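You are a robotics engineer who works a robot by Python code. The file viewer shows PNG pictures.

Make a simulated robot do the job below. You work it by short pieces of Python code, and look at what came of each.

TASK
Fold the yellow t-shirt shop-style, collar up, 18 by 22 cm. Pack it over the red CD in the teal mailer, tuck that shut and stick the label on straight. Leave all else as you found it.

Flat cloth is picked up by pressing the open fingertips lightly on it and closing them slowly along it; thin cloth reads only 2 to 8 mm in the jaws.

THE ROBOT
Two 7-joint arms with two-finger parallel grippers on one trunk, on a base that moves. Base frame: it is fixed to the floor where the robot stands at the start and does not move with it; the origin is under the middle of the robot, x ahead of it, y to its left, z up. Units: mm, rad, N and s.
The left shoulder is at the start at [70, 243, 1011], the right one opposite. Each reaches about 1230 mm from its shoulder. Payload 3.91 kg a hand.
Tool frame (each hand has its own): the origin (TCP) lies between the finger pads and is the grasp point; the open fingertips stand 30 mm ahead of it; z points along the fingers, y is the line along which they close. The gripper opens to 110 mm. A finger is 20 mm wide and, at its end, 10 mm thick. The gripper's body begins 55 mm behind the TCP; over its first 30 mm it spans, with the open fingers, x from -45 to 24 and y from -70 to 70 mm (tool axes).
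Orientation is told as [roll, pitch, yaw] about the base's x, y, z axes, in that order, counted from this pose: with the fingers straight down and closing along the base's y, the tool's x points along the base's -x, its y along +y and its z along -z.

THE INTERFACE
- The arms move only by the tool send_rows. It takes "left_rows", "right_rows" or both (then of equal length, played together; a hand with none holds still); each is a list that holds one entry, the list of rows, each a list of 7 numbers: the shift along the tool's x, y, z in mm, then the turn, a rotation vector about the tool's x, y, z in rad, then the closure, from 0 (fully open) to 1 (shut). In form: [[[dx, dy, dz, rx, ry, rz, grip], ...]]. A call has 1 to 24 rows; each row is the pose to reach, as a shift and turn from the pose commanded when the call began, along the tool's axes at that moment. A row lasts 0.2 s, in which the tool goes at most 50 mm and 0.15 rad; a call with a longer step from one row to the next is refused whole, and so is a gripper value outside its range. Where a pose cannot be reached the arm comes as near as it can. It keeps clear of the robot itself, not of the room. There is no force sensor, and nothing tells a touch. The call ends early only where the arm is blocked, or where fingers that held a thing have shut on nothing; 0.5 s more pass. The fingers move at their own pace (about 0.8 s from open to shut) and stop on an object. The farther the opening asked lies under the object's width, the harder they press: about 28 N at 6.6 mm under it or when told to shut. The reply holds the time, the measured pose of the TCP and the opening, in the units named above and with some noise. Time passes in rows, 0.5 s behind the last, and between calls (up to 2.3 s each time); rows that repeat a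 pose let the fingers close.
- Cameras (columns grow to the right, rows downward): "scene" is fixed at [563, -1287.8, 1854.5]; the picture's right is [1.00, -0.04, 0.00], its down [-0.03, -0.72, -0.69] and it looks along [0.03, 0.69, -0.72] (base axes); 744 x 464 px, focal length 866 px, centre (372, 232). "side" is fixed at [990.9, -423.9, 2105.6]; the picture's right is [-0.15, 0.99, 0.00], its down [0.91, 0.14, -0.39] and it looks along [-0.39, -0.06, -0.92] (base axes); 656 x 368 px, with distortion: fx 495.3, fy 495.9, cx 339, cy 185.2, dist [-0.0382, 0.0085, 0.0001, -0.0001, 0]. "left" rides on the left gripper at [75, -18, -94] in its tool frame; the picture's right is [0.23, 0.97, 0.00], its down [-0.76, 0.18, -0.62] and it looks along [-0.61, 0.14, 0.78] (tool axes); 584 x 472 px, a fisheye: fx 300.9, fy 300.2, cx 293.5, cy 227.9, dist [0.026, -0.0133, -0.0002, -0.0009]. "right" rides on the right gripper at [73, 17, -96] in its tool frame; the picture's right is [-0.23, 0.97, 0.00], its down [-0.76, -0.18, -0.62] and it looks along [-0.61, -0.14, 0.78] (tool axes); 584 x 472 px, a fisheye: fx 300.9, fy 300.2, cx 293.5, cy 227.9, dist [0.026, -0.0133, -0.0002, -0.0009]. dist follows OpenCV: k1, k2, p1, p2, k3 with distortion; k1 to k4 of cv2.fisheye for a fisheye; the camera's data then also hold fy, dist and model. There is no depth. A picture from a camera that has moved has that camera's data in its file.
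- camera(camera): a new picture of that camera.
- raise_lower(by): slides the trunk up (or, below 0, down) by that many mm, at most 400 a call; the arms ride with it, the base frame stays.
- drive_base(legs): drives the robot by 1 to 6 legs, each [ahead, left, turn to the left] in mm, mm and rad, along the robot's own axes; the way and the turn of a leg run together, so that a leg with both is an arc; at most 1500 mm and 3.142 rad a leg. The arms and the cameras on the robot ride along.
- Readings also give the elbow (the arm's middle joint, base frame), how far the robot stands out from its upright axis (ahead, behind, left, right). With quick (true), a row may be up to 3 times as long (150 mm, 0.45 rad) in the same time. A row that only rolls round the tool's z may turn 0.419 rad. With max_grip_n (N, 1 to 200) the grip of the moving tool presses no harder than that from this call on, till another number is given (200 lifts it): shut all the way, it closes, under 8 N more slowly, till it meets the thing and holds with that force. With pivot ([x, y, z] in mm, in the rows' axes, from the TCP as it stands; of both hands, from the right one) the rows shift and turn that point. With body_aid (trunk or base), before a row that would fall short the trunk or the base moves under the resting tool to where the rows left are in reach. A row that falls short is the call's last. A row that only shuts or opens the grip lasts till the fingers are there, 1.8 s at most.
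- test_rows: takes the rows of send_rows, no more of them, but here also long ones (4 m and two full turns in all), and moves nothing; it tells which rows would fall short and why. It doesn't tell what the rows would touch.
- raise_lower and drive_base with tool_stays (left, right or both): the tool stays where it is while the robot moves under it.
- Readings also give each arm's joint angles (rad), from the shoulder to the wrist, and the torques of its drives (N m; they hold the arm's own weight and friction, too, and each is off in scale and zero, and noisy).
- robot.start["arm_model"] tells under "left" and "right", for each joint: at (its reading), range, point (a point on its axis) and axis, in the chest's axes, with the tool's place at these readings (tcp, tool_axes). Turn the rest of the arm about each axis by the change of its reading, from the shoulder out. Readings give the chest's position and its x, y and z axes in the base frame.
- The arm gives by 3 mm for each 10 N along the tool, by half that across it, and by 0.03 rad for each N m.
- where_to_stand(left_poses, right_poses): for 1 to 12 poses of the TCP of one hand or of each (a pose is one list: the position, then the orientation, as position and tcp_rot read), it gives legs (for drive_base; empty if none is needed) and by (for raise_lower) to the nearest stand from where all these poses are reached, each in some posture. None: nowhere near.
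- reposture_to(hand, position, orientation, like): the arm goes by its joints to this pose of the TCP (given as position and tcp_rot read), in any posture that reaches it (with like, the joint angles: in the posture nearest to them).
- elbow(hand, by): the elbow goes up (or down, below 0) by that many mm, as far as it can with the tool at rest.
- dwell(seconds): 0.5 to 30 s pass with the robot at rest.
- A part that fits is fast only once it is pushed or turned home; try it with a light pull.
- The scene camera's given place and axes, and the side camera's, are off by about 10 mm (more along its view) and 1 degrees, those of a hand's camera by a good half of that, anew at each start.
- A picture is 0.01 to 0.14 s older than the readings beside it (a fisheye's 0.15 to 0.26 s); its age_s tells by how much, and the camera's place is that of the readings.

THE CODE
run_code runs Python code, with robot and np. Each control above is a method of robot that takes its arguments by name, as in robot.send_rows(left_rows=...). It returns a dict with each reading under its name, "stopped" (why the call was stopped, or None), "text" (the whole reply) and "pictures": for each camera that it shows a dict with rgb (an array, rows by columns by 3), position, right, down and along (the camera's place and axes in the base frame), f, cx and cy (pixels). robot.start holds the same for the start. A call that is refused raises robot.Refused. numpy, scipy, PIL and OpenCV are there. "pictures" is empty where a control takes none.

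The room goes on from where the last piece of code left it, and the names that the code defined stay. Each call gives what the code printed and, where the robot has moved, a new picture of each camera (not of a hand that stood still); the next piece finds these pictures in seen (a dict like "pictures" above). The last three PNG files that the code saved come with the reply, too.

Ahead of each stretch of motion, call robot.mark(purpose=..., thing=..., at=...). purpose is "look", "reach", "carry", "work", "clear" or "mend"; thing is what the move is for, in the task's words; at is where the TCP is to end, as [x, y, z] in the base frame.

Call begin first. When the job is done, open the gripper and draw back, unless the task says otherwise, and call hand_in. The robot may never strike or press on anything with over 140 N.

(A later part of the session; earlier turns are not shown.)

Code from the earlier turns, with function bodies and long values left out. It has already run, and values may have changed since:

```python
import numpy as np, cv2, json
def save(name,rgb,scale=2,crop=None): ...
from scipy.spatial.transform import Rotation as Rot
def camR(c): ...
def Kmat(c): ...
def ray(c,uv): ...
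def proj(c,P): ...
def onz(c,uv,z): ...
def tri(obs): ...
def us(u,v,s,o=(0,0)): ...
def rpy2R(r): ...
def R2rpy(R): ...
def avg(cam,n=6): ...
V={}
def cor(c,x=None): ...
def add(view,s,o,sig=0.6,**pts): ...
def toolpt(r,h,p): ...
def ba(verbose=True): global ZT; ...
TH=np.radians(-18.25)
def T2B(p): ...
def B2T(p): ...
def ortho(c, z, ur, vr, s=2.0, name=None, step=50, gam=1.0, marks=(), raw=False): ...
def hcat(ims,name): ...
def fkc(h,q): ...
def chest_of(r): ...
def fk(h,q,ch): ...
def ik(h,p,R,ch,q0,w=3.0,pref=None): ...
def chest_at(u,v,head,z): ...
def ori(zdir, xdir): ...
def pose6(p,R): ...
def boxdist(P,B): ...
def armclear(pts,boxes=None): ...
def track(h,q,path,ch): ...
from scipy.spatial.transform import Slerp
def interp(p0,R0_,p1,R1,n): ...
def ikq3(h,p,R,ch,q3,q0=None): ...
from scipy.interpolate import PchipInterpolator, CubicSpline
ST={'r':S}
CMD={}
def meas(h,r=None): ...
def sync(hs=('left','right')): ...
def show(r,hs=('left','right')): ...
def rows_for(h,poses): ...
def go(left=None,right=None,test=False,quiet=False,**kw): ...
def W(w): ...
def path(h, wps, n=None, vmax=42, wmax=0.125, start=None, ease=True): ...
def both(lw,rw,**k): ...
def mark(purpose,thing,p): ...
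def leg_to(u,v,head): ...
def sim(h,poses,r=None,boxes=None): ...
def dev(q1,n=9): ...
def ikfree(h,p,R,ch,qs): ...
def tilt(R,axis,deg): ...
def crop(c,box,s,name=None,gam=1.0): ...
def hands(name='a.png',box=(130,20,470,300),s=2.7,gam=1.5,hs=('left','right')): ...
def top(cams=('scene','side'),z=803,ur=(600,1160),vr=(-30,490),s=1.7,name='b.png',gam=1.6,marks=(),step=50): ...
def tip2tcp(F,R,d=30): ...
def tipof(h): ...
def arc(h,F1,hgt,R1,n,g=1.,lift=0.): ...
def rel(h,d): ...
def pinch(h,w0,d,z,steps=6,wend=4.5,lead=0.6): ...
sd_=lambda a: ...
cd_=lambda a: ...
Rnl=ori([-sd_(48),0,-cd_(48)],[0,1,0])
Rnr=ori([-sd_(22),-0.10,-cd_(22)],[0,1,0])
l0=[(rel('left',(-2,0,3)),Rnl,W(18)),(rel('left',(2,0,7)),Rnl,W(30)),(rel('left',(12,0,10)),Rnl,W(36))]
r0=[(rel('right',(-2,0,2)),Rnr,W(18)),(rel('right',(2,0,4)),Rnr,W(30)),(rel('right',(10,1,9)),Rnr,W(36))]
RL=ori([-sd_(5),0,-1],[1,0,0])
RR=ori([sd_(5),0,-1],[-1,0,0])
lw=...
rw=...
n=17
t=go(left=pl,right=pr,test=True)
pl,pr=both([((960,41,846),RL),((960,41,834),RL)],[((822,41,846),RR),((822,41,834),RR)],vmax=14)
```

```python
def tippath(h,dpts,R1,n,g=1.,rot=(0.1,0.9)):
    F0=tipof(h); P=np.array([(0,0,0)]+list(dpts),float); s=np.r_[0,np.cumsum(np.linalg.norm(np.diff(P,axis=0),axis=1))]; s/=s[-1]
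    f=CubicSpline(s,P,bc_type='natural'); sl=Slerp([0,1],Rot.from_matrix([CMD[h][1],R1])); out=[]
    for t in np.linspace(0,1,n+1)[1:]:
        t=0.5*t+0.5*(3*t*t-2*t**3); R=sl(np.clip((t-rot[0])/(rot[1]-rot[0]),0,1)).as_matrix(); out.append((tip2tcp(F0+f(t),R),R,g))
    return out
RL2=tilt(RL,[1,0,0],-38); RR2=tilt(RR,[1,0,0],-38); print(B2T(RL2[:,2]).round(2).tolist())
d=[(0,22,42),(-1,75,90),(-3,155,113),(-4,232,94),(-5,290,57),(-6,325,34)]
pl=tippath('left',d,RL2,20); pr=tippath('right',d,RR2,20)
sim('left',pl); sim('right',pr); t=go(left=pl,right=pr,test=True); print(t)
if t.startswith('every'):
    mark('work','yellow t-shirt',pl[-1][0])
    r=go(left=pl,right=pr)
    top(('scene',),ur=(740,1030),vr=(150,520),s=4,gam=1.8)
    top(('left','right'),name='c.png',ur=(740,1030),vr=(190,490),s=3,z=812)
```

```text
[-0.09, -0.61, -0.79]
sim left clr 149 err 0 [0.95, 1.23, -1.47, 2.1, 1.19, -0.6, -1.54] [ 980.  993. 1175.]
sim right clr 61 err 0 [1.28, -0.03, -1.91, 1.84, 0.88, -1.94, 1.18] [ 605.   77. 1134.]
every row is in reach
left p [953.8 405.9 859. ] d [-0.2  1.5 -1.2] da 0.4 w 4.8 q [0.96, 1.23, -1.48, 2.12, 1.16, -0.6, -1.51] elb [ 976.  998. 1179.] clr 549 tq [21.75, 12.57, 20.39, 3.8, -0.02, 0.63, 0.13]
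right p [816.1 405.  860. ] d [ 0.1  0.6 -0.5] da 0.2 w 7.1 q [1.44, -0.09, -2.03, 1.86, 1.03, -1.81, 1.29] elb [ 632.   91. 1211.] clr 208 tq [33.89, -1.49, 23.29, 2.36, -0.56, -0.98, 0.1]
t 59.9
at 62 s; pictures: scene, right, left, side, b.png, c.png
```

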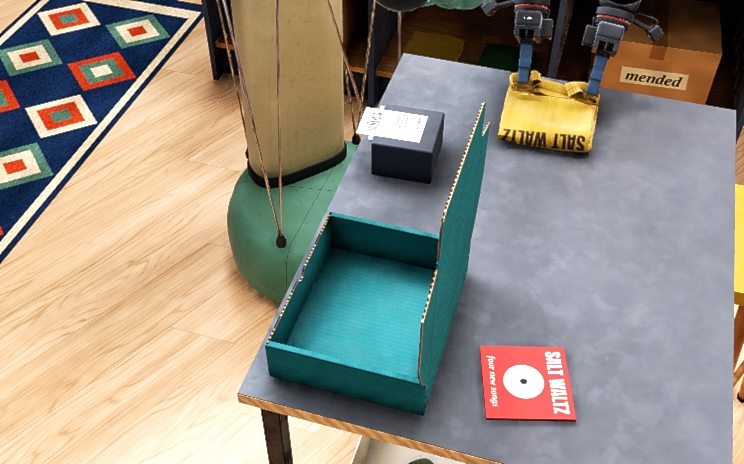

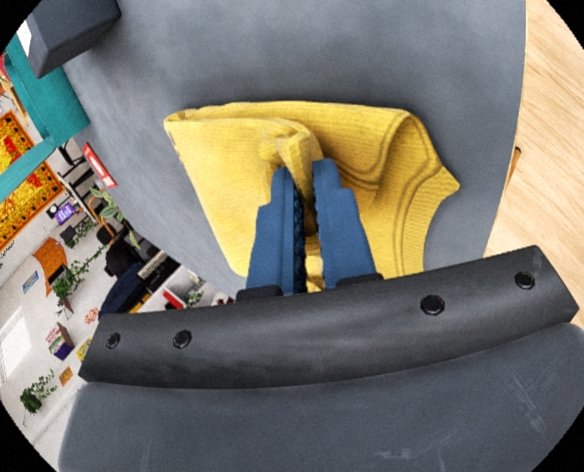

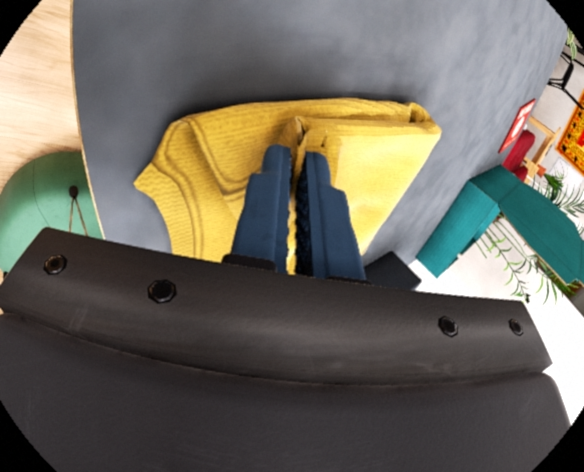

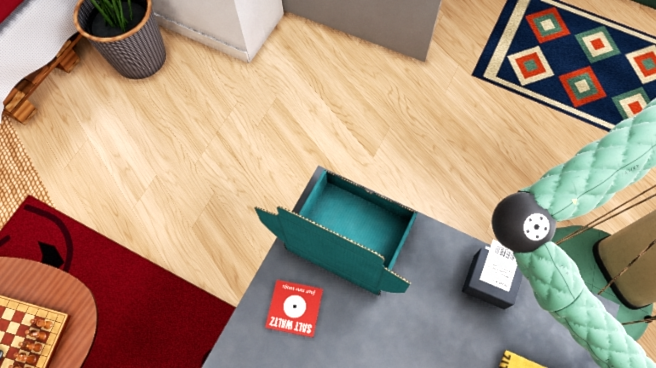

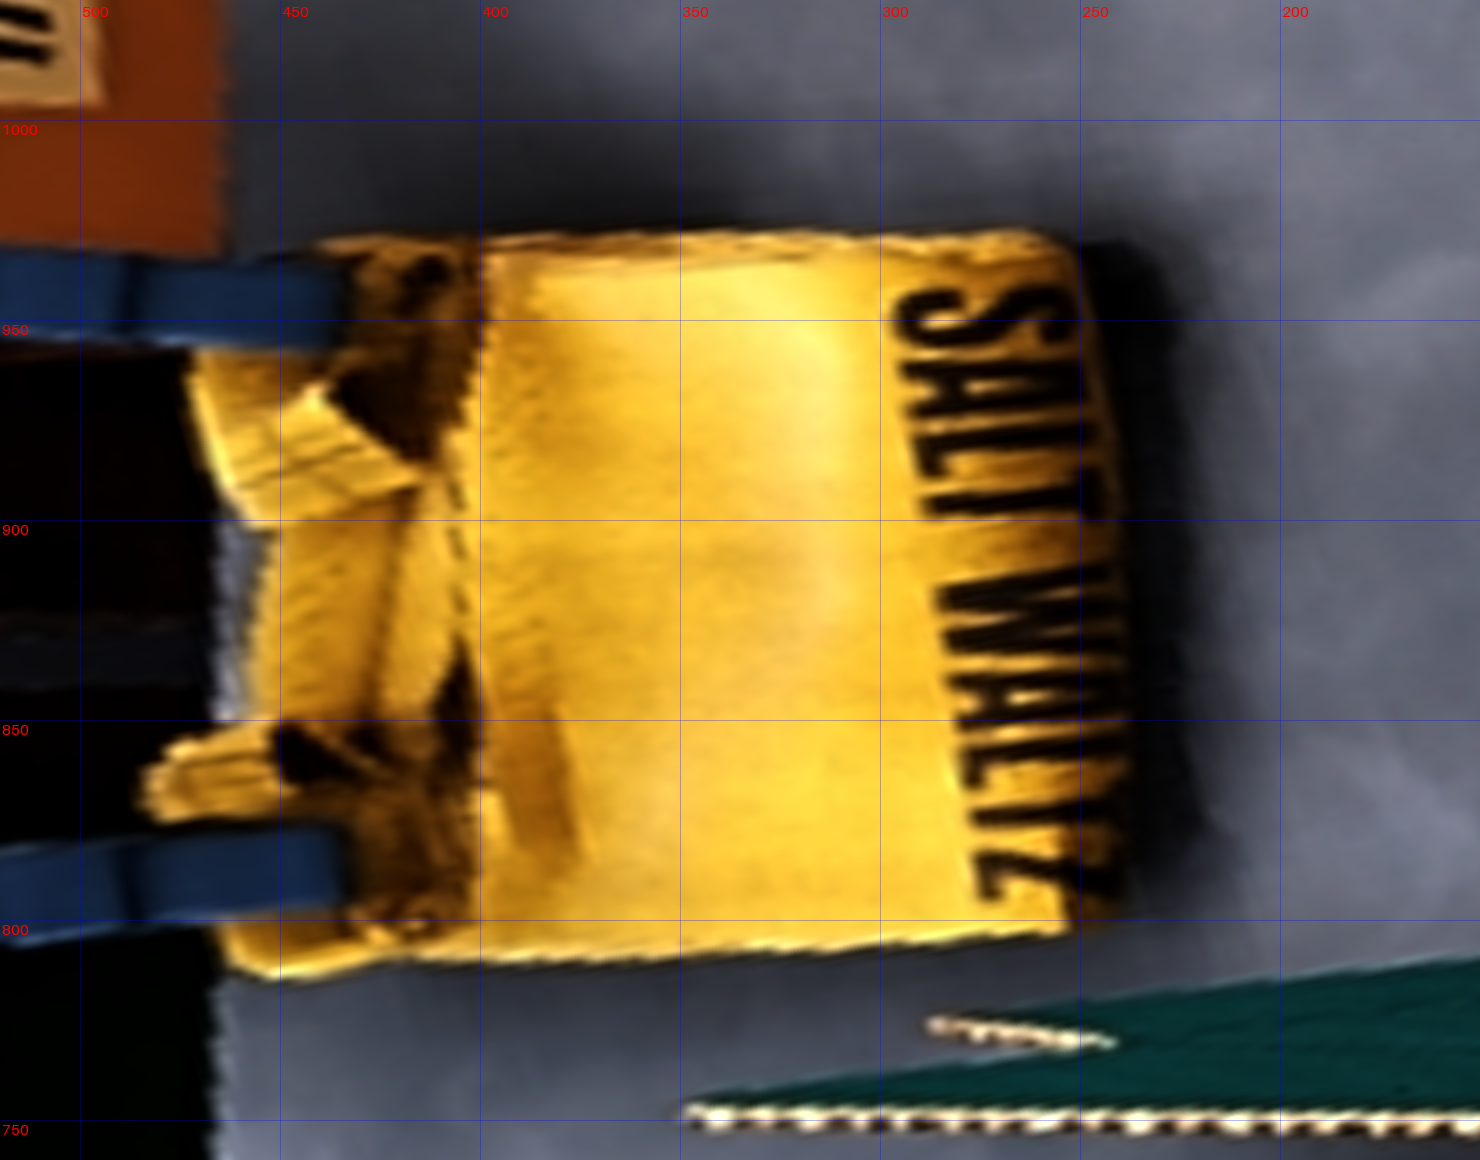

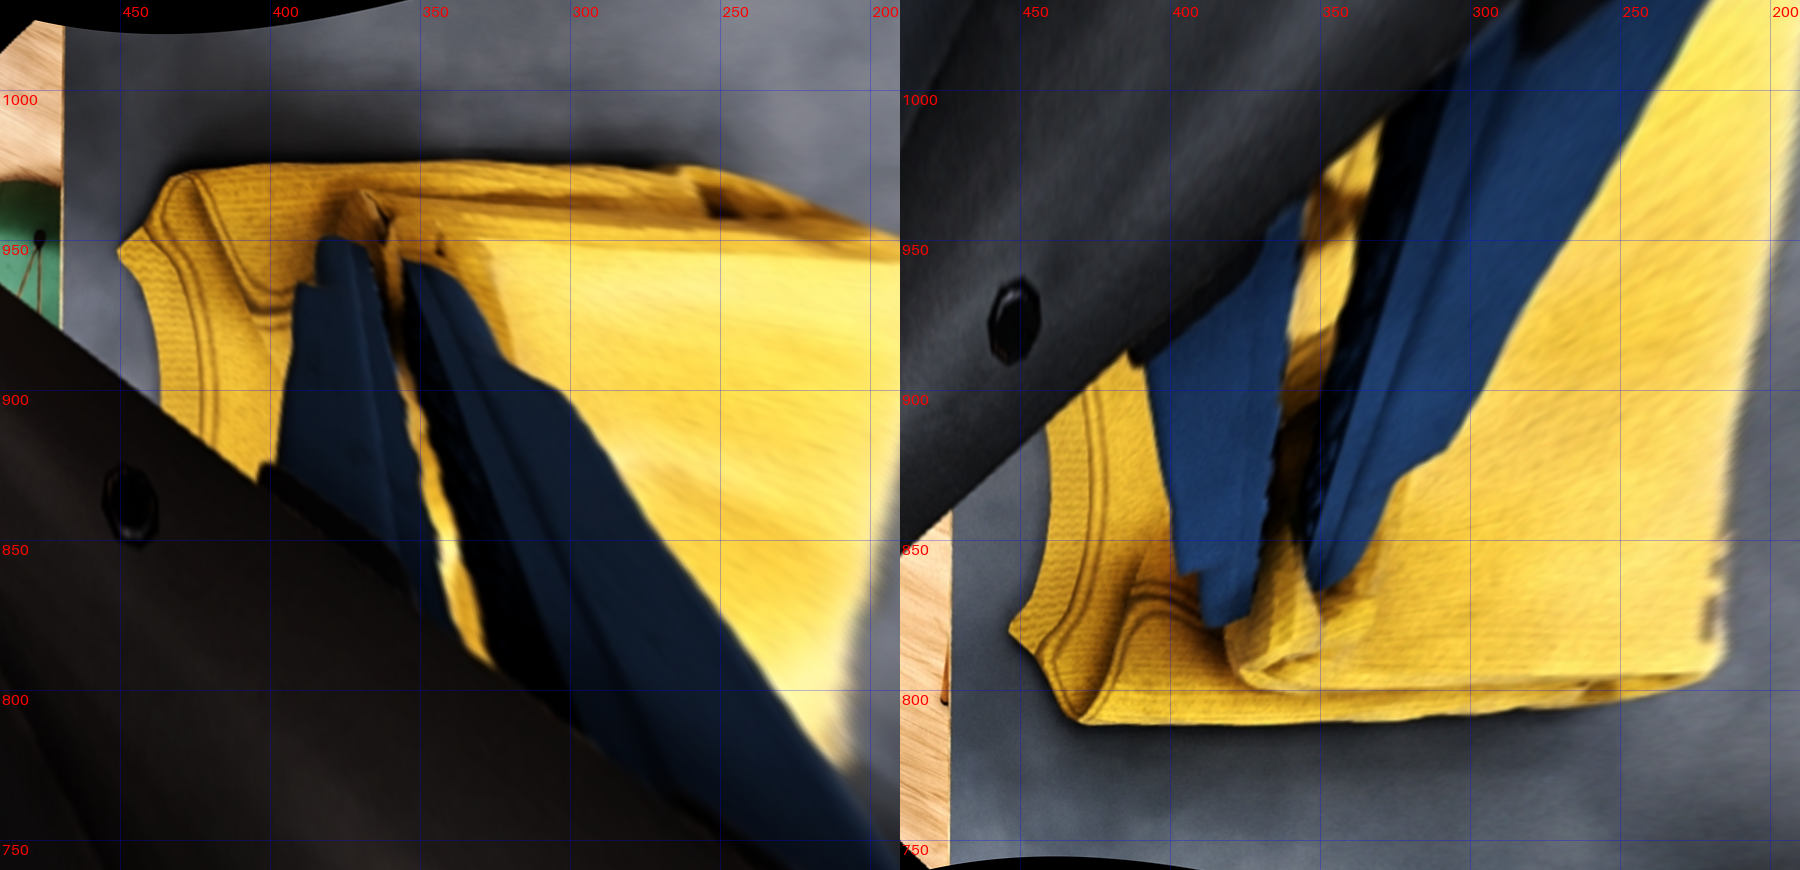

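```python
for c in ['scene','side','left','right']: V[c],_=avg(c,6)
crop(V['scene'],(480,50,630,170),10,'a.png',gam=1.4)
hcat([crop(V['left'],(250,70,470,230),4.3,gam=1.3),crop(V['right'],(140,70,360,230),4.3,gam=1.3)],'b.png')
crop(V['side'],(470,330,560,368),12,'c.png')
```

```text
at 67 s; pictures: a.png, b.png, c.png
```

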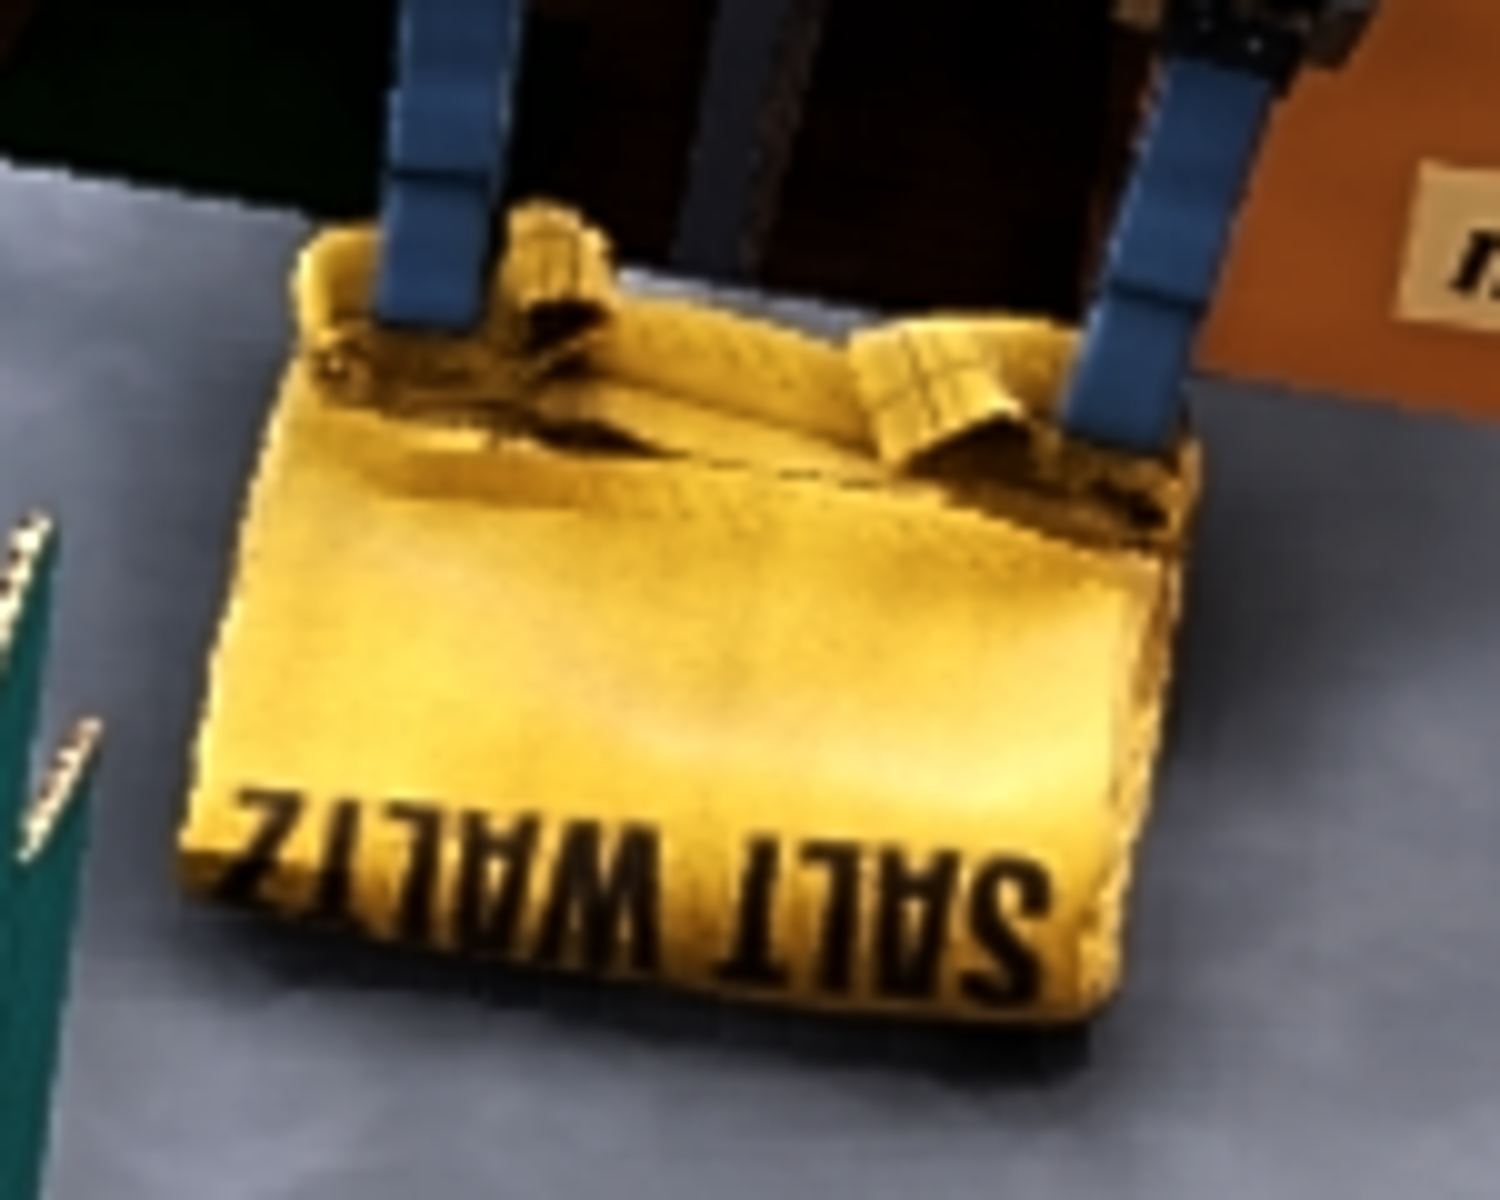

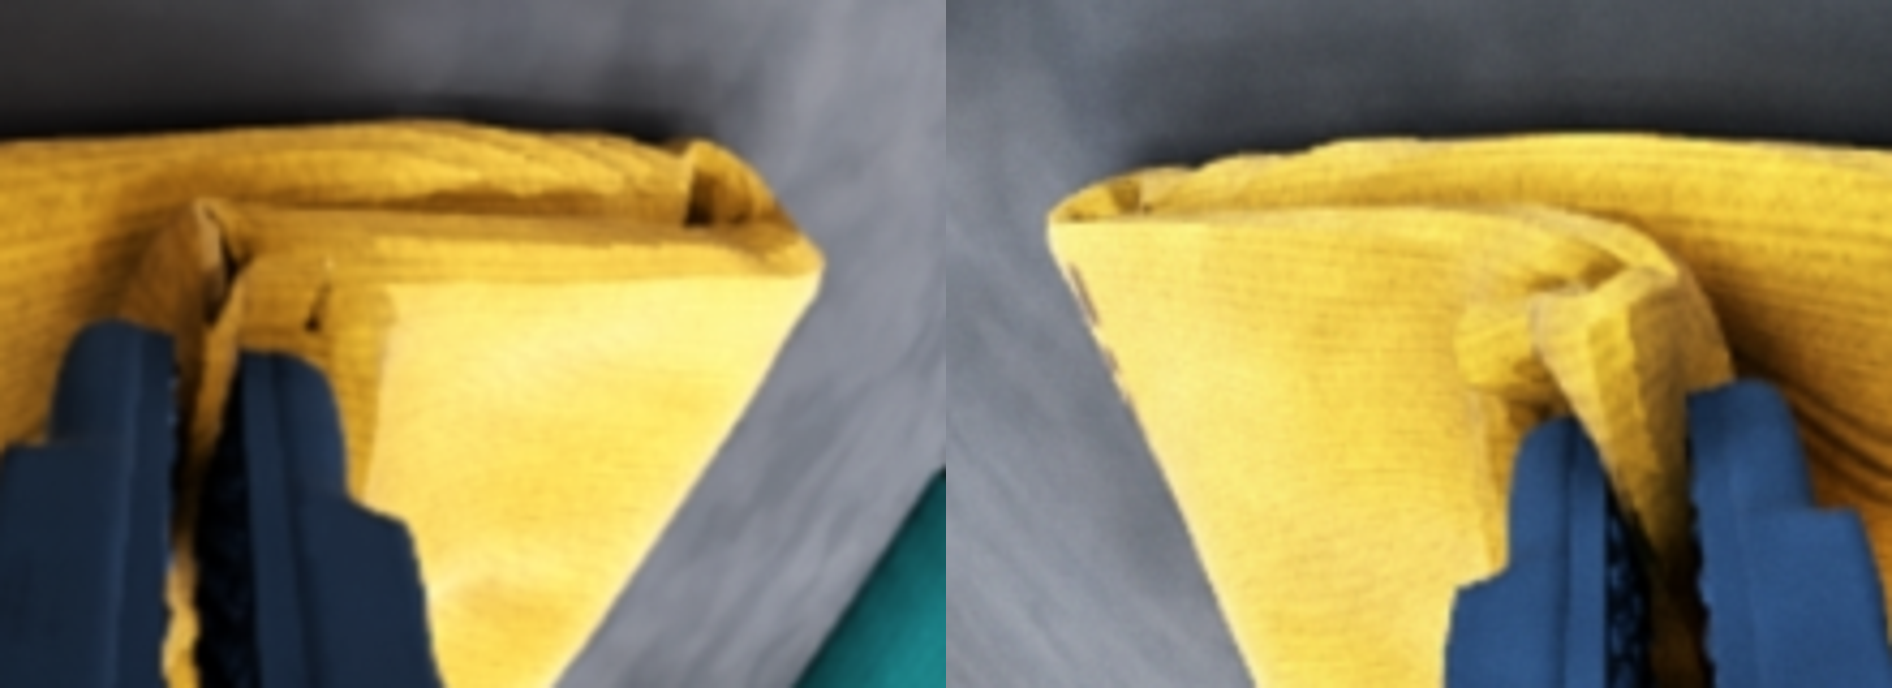

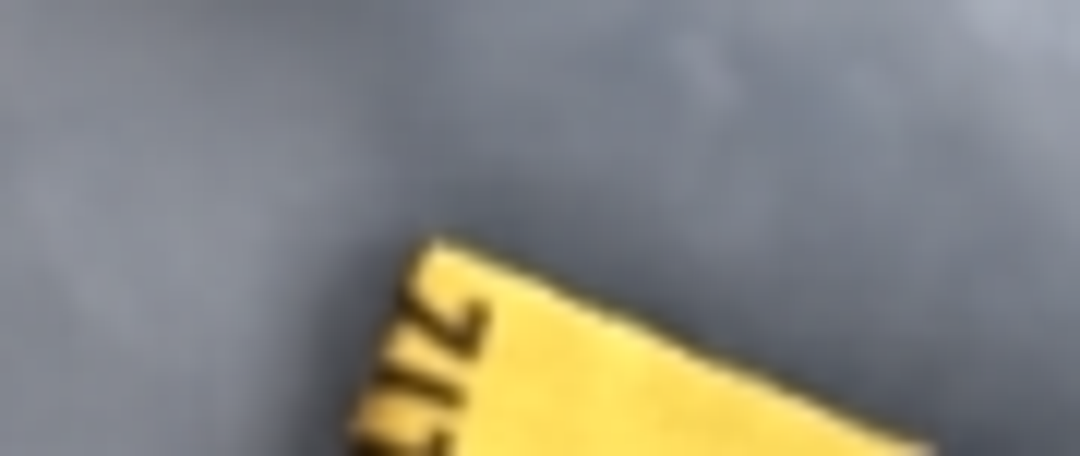

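```python
def T3(*o):
    P,e=tri([(cor(V[c]),us(*uv,s,org)) for c,uv,s,org in o]); return B2T(P),e
print('near top',T3(('scene',(182,850),10,(480,50)),('right',(1050-946,225),4.3,(140,70)),('side',(437,238),12,(470,330))))
print('far top',T3(('scene',(1085,955),10,(480,50)),('left',(822,268),4.3,(250,70))))
print('far kink',T3(('scene',(1122,975),10,(480,50)),('left',(697,142),4.3,(250,70))))
print('colF',B2T(onz(cor(V['left']),(134,183),803)),'colN',B2T(onz(cor(V['right']),(461,187),803)))
```

```text
near top (array([800. , 234.9, 818.3]), [0.9, 2.2, 1.7])
far top (array([962.2, 234.4, 832.5]), [2.5, 2.5])
far kink (array([973.1, 257.7, 810.1]), [0.4, 0.4])
colF [939.7 449.3 803. ] colN [827.3 453.5 803. ]
at 67 s; pictures: none, as the robot has not moved
```

```python
def ikp(h,p,R,ch,q0):
    return ik(h,T2B(p),R,ch,np.array(q0,float),w=0.3,pref=lambda pts,q:15*(q[2]+1.55))
def Rside(deg,yaw=0): return tilt(ori([0,sd_(deg),-cd_(deg)],[-1,0,0]),[0,0,1],yaw)
RLs=ori([sd_(22),0,-cd_(22)],[1,0,0]); RRs=ori([sd_(26),0,-cd_(26)],[-1,0,0])
tests=[('right','slide',(938,-300,845),Rside(55)),('right','cdpinch',(958,-460,802),Rside(90,16)),('right','cdplace',(698,-260,890),Rside(45)),
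('right','pick',(807,255,835),RRs),('left','pick',(939,255,835),RLs),('right','hang',(615,-400,1100),RRs),('left','hang',(747,-400,1100),RLs),('right','lay',(615,-168,845),RRs),('left','lay',(747,-168,845),RLs)]
for (u,v,hd,z) in [(150,-150,-18.25,1300),(120,-100,-18.25,1300),(120,-150,-18.25,1200),(60,-150,-18.25,1300)]:
    ch=chest_at(u,v,np.radians(hd),z); print('stand',u,v,hd,z)
    for h,nm,p,R in tests:
        q,e=ikp(h,p,R,ch,[1.2,0.6,-1.55,1.7,1.2,-1.2,0.3 if h=='right' else -1.8]); pts=fk(h,q,ch)[2]
        print('  ',h,nm,q.round(1).tolist(),'e%.0f'%e,B2T(pts[3]).round(),'c%.0f'%armclear(pts))
```

```text
stand 150 -150 -18.25 1300
   right slide [1.1, 0.8, -1.5, 1.5, 2.3, -0.8, 0.2] e0 [ 578. -759. 1123.] c41
   right cdpinch [0.9, 0.7, -1.4, 0.9, 2.9, -1.6, -0.5] e0 [ 576. -709. 1042.] c180
   right cdplace [1.0, 1.0, -1.5, 2.2, 1.5, -0.7, 1.0] e0 [ 489. -834. 1140.] c64
   right pick [1.0, -0.2, -1.6, 1.3, 0.6, -1.5, 1.5] e0 [ 665. -241. 1030.] c69
   left pick [1.1, 1.1, -1.6, 1.7, 1.0, -1.0, -2.3] e0 [ 493.  544. 1174.] c260
   right hang [1.5, 1.2, -1.6, 2.5, 1.2, -1.5, 1.4] e70 [ 460. -878. 1285.] c181
   left hang [1.5, 0.1, -1.6, 1.9, 1.1, -1.7, -1.4] e0 [ 760.   93. 1259.] c80
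   right lay [0.8, 0.6, -1.5, 2.3, 0.4, -1.7, 1.6] e0 [ 559. -666.  979.] c210
   left lay [1.0, 0.5, -1.6, 2.1, 0.6, -1.6, -1.6] e0 [ 631.  330. 1039.] c86
stand 120 -100 -18.25 1300
   right slide [1.1, 0.8, -1.5, 1.4, 2.3, -0.8, 0.1] e0 [ 547. -713. 1130.] c31
   right cdpinch [1.0, 0.6, -1.4, 0.7, 2.9, -1.8, -0.5] e0 [ 573. -628. 1044.] c145
   right cdplace [1.1, 1.1, -1.5, 2.1, 1.7, -0.7, 0.8] e0 [ 441. -802. 1160.] c64
   right pick [1.0, -0.1, -1.6, 1.4, 0.6, -1.5, 1.5] e0 [ 652. -239. 1036.] c77
   left pick [1.2, 1.0, -1.6, 1.7, 1.0, -1.0, -2.2] e0 [ 503.  563. 1162.] c260
   right hang [1.5, 1.3, -1.6, 2.5, 1.1, -1.4, 1.2] e40 [ 358. -858. 1288.] c212
   left hang [1.5, -0.0, -1.6, 1.7, 1.1, -1.7, -1.4] e0 [ 729.   98. 1262.] c94
   right lay [0.9, 0.7, -1.5, 2.3, 0.4, -1.6, 1.6] e0 [ 518. -668. 1017.] c230
   left lay [1.0, 0.4, -1.6, 2.0, 0.7, -1.6, -1.6] e0 [ 626.  330. 1039.] c86
stand 120 -150 -18.25 1200
   right slide [1.2, 0.8, -1.5, 1.6, 2.3, -0.8, 0.3] e0 [ 563. -765. 1073.] c41
   right cdpinch [1.0, 0.7, -1.3, 1.0, 2.9, -1.6, -0.3] e0 [ 551. -731.  981.] c188
   right cdplace [1.2, 1.0, -1.5, 2.2, 1.7, -0.7, 1.0] e0 [ 479. -839. 1096.] c64
   right pick [1.2, -0.2, -1.5, 1.3, 0.7, -1.6, 1.5] e0 [ 676. -243. 1014.] c62
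   left pick [1.3, 1.1, -1.6, 1.8, 1.1, -1.1, -2.3] e0 [ 475.  546. 1117.] c260
   right hang [1.8, 1.2, -1.6, 2.5, 1.4, -1.5, 1.3] e38 [ 427. -878. 1249.] c217
   left hang [1.7, 0.1, -1.5, 1.8, 1.3, -1.6, -1.4] e0 [ 727.   98. 1273.] c99
   right lay [1.1, 0.6, -1.5, 2.4, 0.6, -1.8, 1.7] e0 [ 599. -662.  969.] c186
   left lay [1.2, 0.5, -1.6, 2.1, 0.8, -1.6, -1.6] e0 [ 643.  332. 1024.] c86
stand 60 -150 -18.25 1300
   right slide [1.2, 0.7, -1.5, 1.3, 2.4, -0.9, 0.1] e0 [ 536. -703. 1121.] c28
   right cdpinch [1.0, 0.3, -1.4, 0.1, 2.9, -2.0, -0.6] e0 [ 591. -510. 1041.] c81
   right cdplace [1.1, 0.9, -1.5, 2.0, 1.7, -0.7, 0.8] e0 [ 442. -807. 1144.] c64
   right pick [1.1, -0.2, -1.6, 1.1, 0.6, -1.4, 1.4] e0 [ 588. -223. 1066.] c114
   left pick [1.2, 0.9, -1.6, 1.5, 1.1, -1.0, -2.4] e0 [ 460.  501. 1167.] c260
   right hang [1.5, 1.2, -1.5, 2.5, 1.1, -1.5, 1.4] e0 [ 375. -875. 1279.] c252
   left hang [1.5, 0.1, -1.6, 1.7, 1.1, -1.6, -1.5] e0 [ 671.  101. 1266.] c121
   right lay [0.9, 0.6, -1.5, 2.2, 0.5, -1.6, 1.6] e0 [ 506. -668. 1024.] c230
   left lay [1.1, 0.5, -1.6, 1.9, 0.7, -1.5, -1.7] e0 [ 565.  318. 1069.] c86
at 67 s; pictures: none, as the robot has not moved
```

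```python
def ride(p,R,b0,b1):
    # where a tool pose goes when the base goes from b0 to b1, each (u,v,heading in base)
    Q=Rot.from_euler('z',b1[2]-b0[2]).as_matrix()
    return np.array([b1[0],b1[1],0])+Q@(np.array(p,float)-[b0[0],b0[1],0]),Q@R
def base_now():
    x,y,h=ST['r']['robot x, y, heading']; b=B2T([x,y,0]); return (b[0],b[1],h)
B2=(135,-135,TH)
pR,RRr=ride((660,-620,1010),Rside(40),B2,base_now()); print(pR)
def letgo(h,R):
    return [(rel(h,(0,5,-1)),R,1.),(rel(h,(0,10,-3)),R,1.),(rel(h,(0,11,1)),R,W(20)),(rel(h,(0,15,6)),R,W(34)),(rel(h,(0,24,13)),R,W(42))]
l0=letgo('left',RL2); r0=letgo('right',RR2)
lw=[(rel('left',(2,52,48)),RL2,W(45)),((975,450,985),tilt(RL,[1,0,0],-10),W(50))]
rw=[(rel('right',(-3,50,48)),RR2,W(45)),((760,380,1000),RR),((560,130,1020),Rot.from_matrix([RR,RRr]).mean().as_matrix()),(pR,RRr,W(50))]
pr=r0+path('right',rw,start=r0[-1],vmax=46,wmax=.14); pl=l0+path('left',lw,start=l0[-1],vmax=25); print(len(pl),len(pr))
sim('left',pl); sim('right',pr); print(go(left=pl[:24],right=pr[:24],test=True))
for t in np.linspace(0,1,6):
    b0=base_now(); lg=leg_to(*B2); w=lg[2]*t+1e-9
    dxy=np.array([[np.sin(w),-(1-np.cos(w))],[1-np.cos(w),np.sin(w)]])@np.array(lg[:2])/lg[2]
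    bb=np.array([b0[0],b0[1],0])+Rot.from_euler('z',b0[2]-TH).as_matrix()@np.r_[dxy,0]; b=(bb[0],bb[1],b0[2]+w)
    print(bb.round(),ride(pl[-1][0],RL,b0,b)[0].round(),ride(pR,RL,b0,b)[0].round())
```

```text
[ 363.7  -98.5 1010. ]
12 27
sim left clr 522 err 0 [1.22, 1.22, -1.43, 2.15, 1.43, -1.3, -1.49] [1003.  981. 1223.]
sim right clr 206 err 0 [1.2, 1.62, -1.52, 2.05, 2.17, -1.07, 0.14] [-163.  -17. 1305.]
every row is in reach
[297. 613.   0.] [975. 450. 985.] [ 364.  -98. 1010.]
[221. 476.   0.] [916. 414. 985.] [ 391. -218. 1010.]
[166. 330.   0.] [862. 369. 985.] [ 435. -332. 1010.]
[133. 177.   0.] [816. 317. 985.] [ 496. -439. 1010.]
[123.  21.   0.] [778. 259. 985.] [ 571. -535. 1010.]
[ 135. -135.    0.] [749. 197. 985.] [ 660. -620. 1010.]
at 67 s; pictures: scene, side
```

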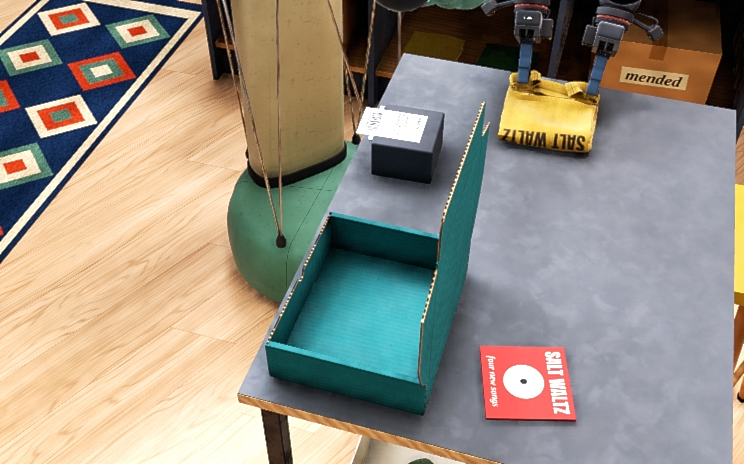

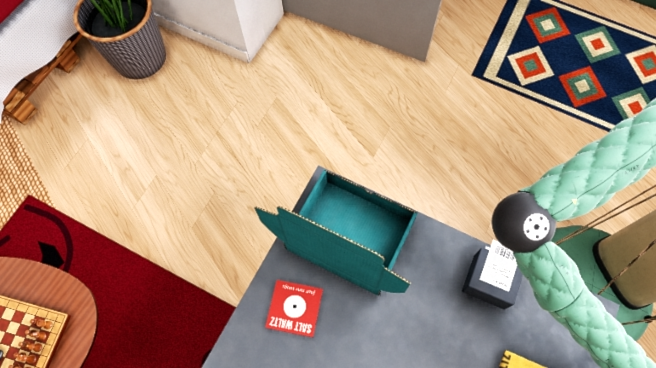

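```python
pR,RRr=ride((735,-575,1010),Rside(35),B2,base_now()); print(pR)
rw=[(rel('right',(-3,50,48)),RR2,W(45)),((750,360,985),tilt(RR,[1,0,0],-12)),(pR,RRr,W(50))]
pr=r0+path('right',rw,start=r0[-1],vmax=47,wmax=.142); print(len(pr))
sim('right',pr)
mark('clear','yellow t-shirt',pl[-1][0])
go(left=pl[:5],right=pr[:5],quiet=True) if len(pr)>24 else None
r=go(left=pl[5:],right=pr[5:]) if len(pr)>24 else go(left=pl,right=pr)
V['scene'],_=avg('scene',4); V['left'],_=avg('left',4)
hcat([crop(V['scene'],(480,50,630,170),6.5,gam=1.4),ortho(V['left'],820,(770,1000),(200,480),3.4,gam=1.5)],'a.png')
```

```text
[ 449.5 -115.1 1010. ]
24
sim right clr 206 err 0 [1.29, 1.46, -1.54, 1.99, 2.03, -1.08, 0.33] [ -93.  -68. 1279.]
left p [974.6 450.9 984.6] d [-0.4  0.9 -0.4] da 0.4 w 49.9 q [1.2, 1.24, -1.41, 2.16, 1.44, -1.29, -1.51] elb [ 991.  987. 1229.] clr 528 tq [23.28, 8.2, 21.63, 0.49, 0.22, 0.23, 0.11]
right p [ 449.3 -115.  1009.6] d [-0.2  0.1 -0.4] da 0.1 w 51.1 q [1.41, 1.46, -1.66, 2.02, 2.03, -1.07, 0.35] elb [-102.  -73. 1281.] clr 390 tq [17.07, 5.66, 24.06, 0.52, 0.07, 0.04, 0.18]
t 73.3
at 73 s; pictures: scene, right, left, side, a.png
```

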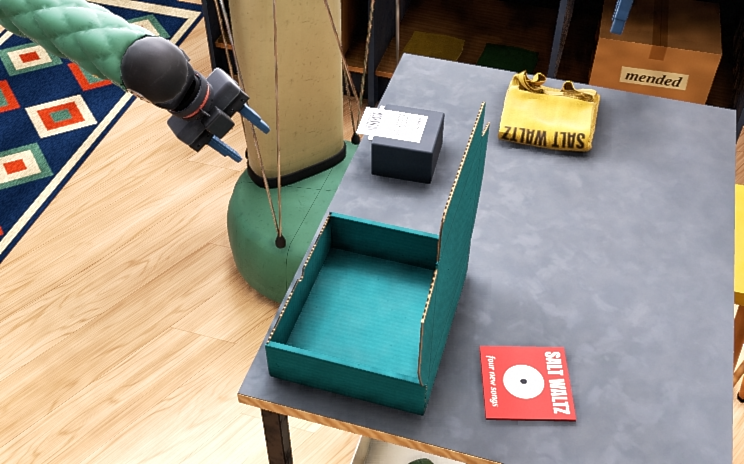

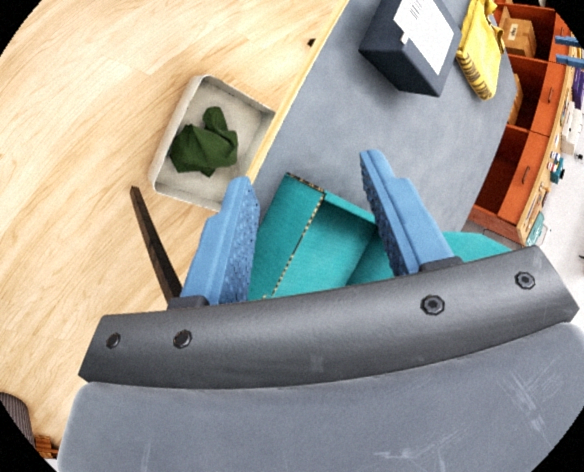

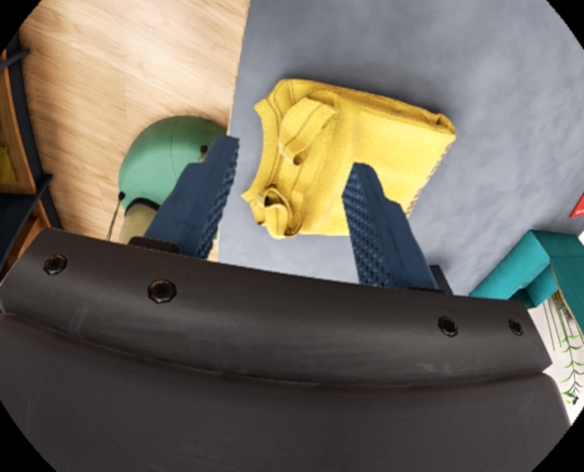

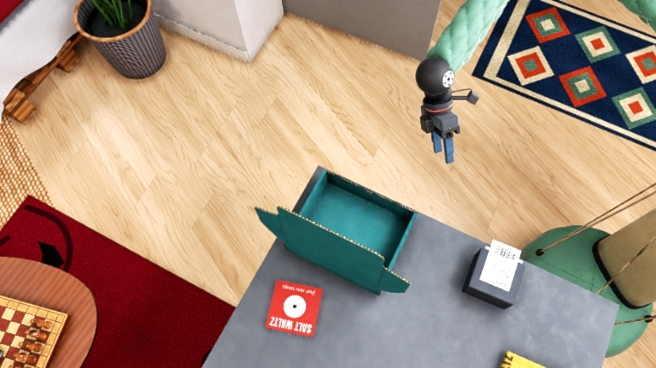

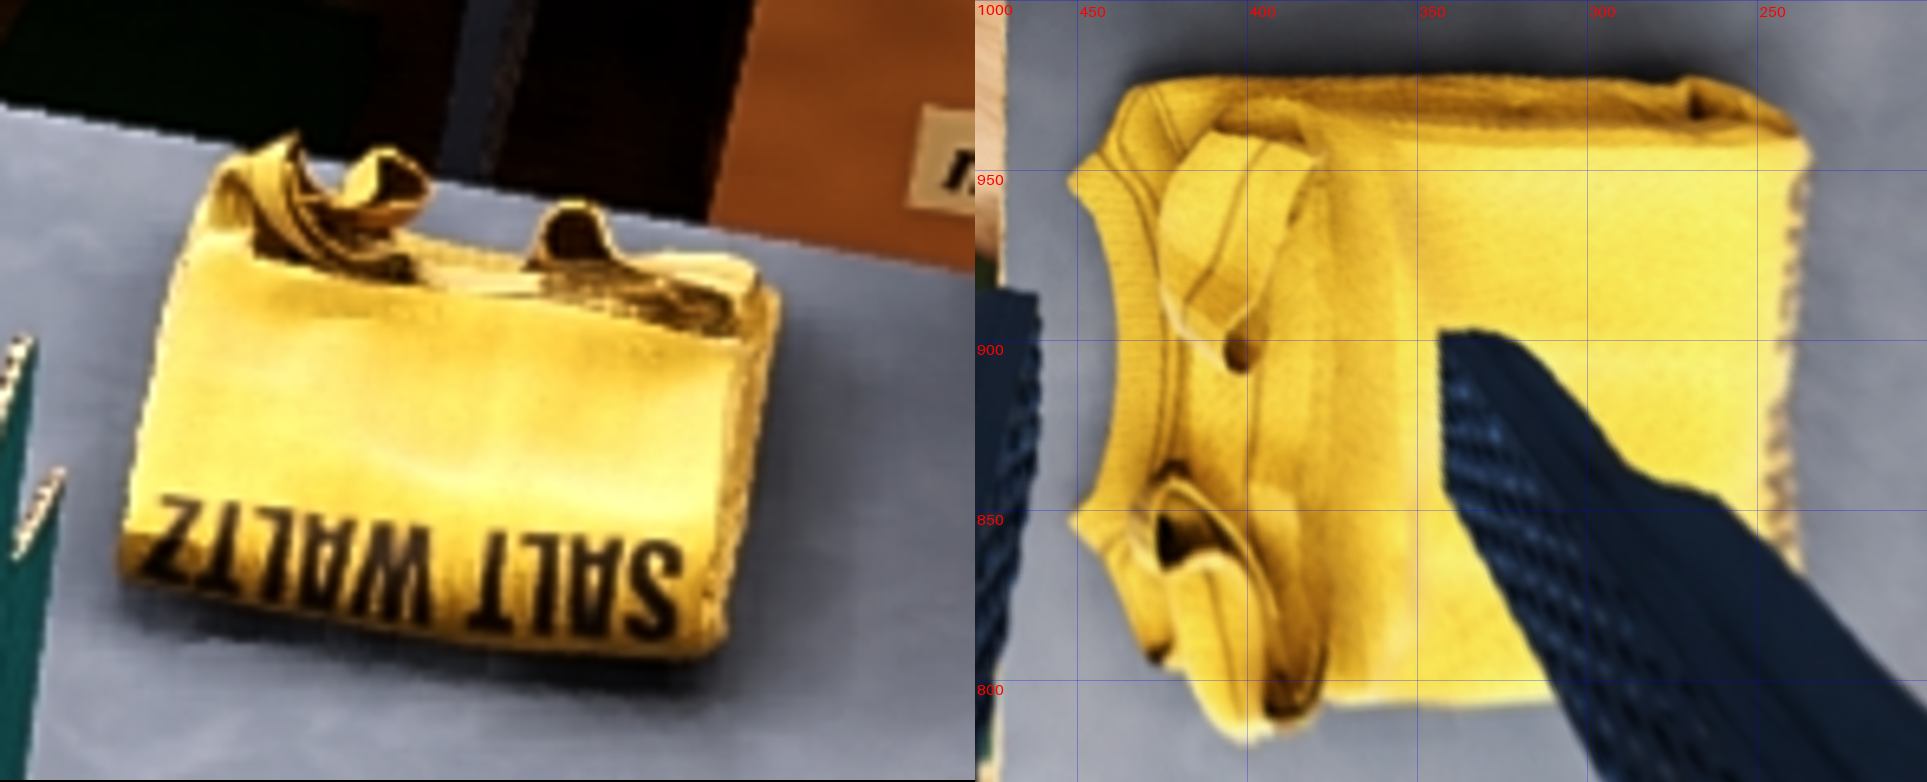

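```python
V['leftS']=V['left']
mark('reach','red CD',[938,-300,835])
lg=leg_to(*B2); print(lg)
r=robot.drive_base(legs=[lg]); ST['r']=r; sync(); show(r); print(r['text'].split('stands out')[1]); print(base_now())
for c in ['scene','side','left','right']: V[c+'5'],_=avg(c,5)
crop(V['right5'],(100,0,584,310),3.8,'a.png',gam=0.8)
crop(V['left5'],(0,0,520,300),3.6,'b.png',gam=1.2)
```

```text
[119.05729660745726, -773.6264945112608, 0.731477411511035]
left p [752.3 196.4 984. ] d [0. 0. 0.] da 0.0 w 49.9 q [1.2, 1.25, -1.41, 2.16, 1.44, -1.29, -1.51] elb [ 418.  616. 1229.] clr 266 tq [24.1, 8.09, 21.49, 1.08, 0.08, 0.01, 0.13]
right p [ 716.4 -575.1 1010.4] d [0. 0. 0.] da 0.0 w 51.1 q [1.41, 1.46, -1.66, 2.02, 2.03, -1.07, 0.35] elb [ 268. -900. 1281.] clr 237 tq [17.83, 6.48, 24.59, 0.36, 0.27, -0.03, 0.09]
t 78.2
: [670.0, 270.0, 830.0, 860.0]
chest position: [93.8, -156.6, 1298.7]
chest axes: [[0.9394, -0.3428, -0.0066], [0.3428, 0.9394, 0.0001], [0.0062, -0.0023, 1.0]]
(np.float64(128.03633149212865), np.float64(-119.09419724754744), -0.349)
at 78 s; pictures: scene, right, left, side, a.png, b.png
```

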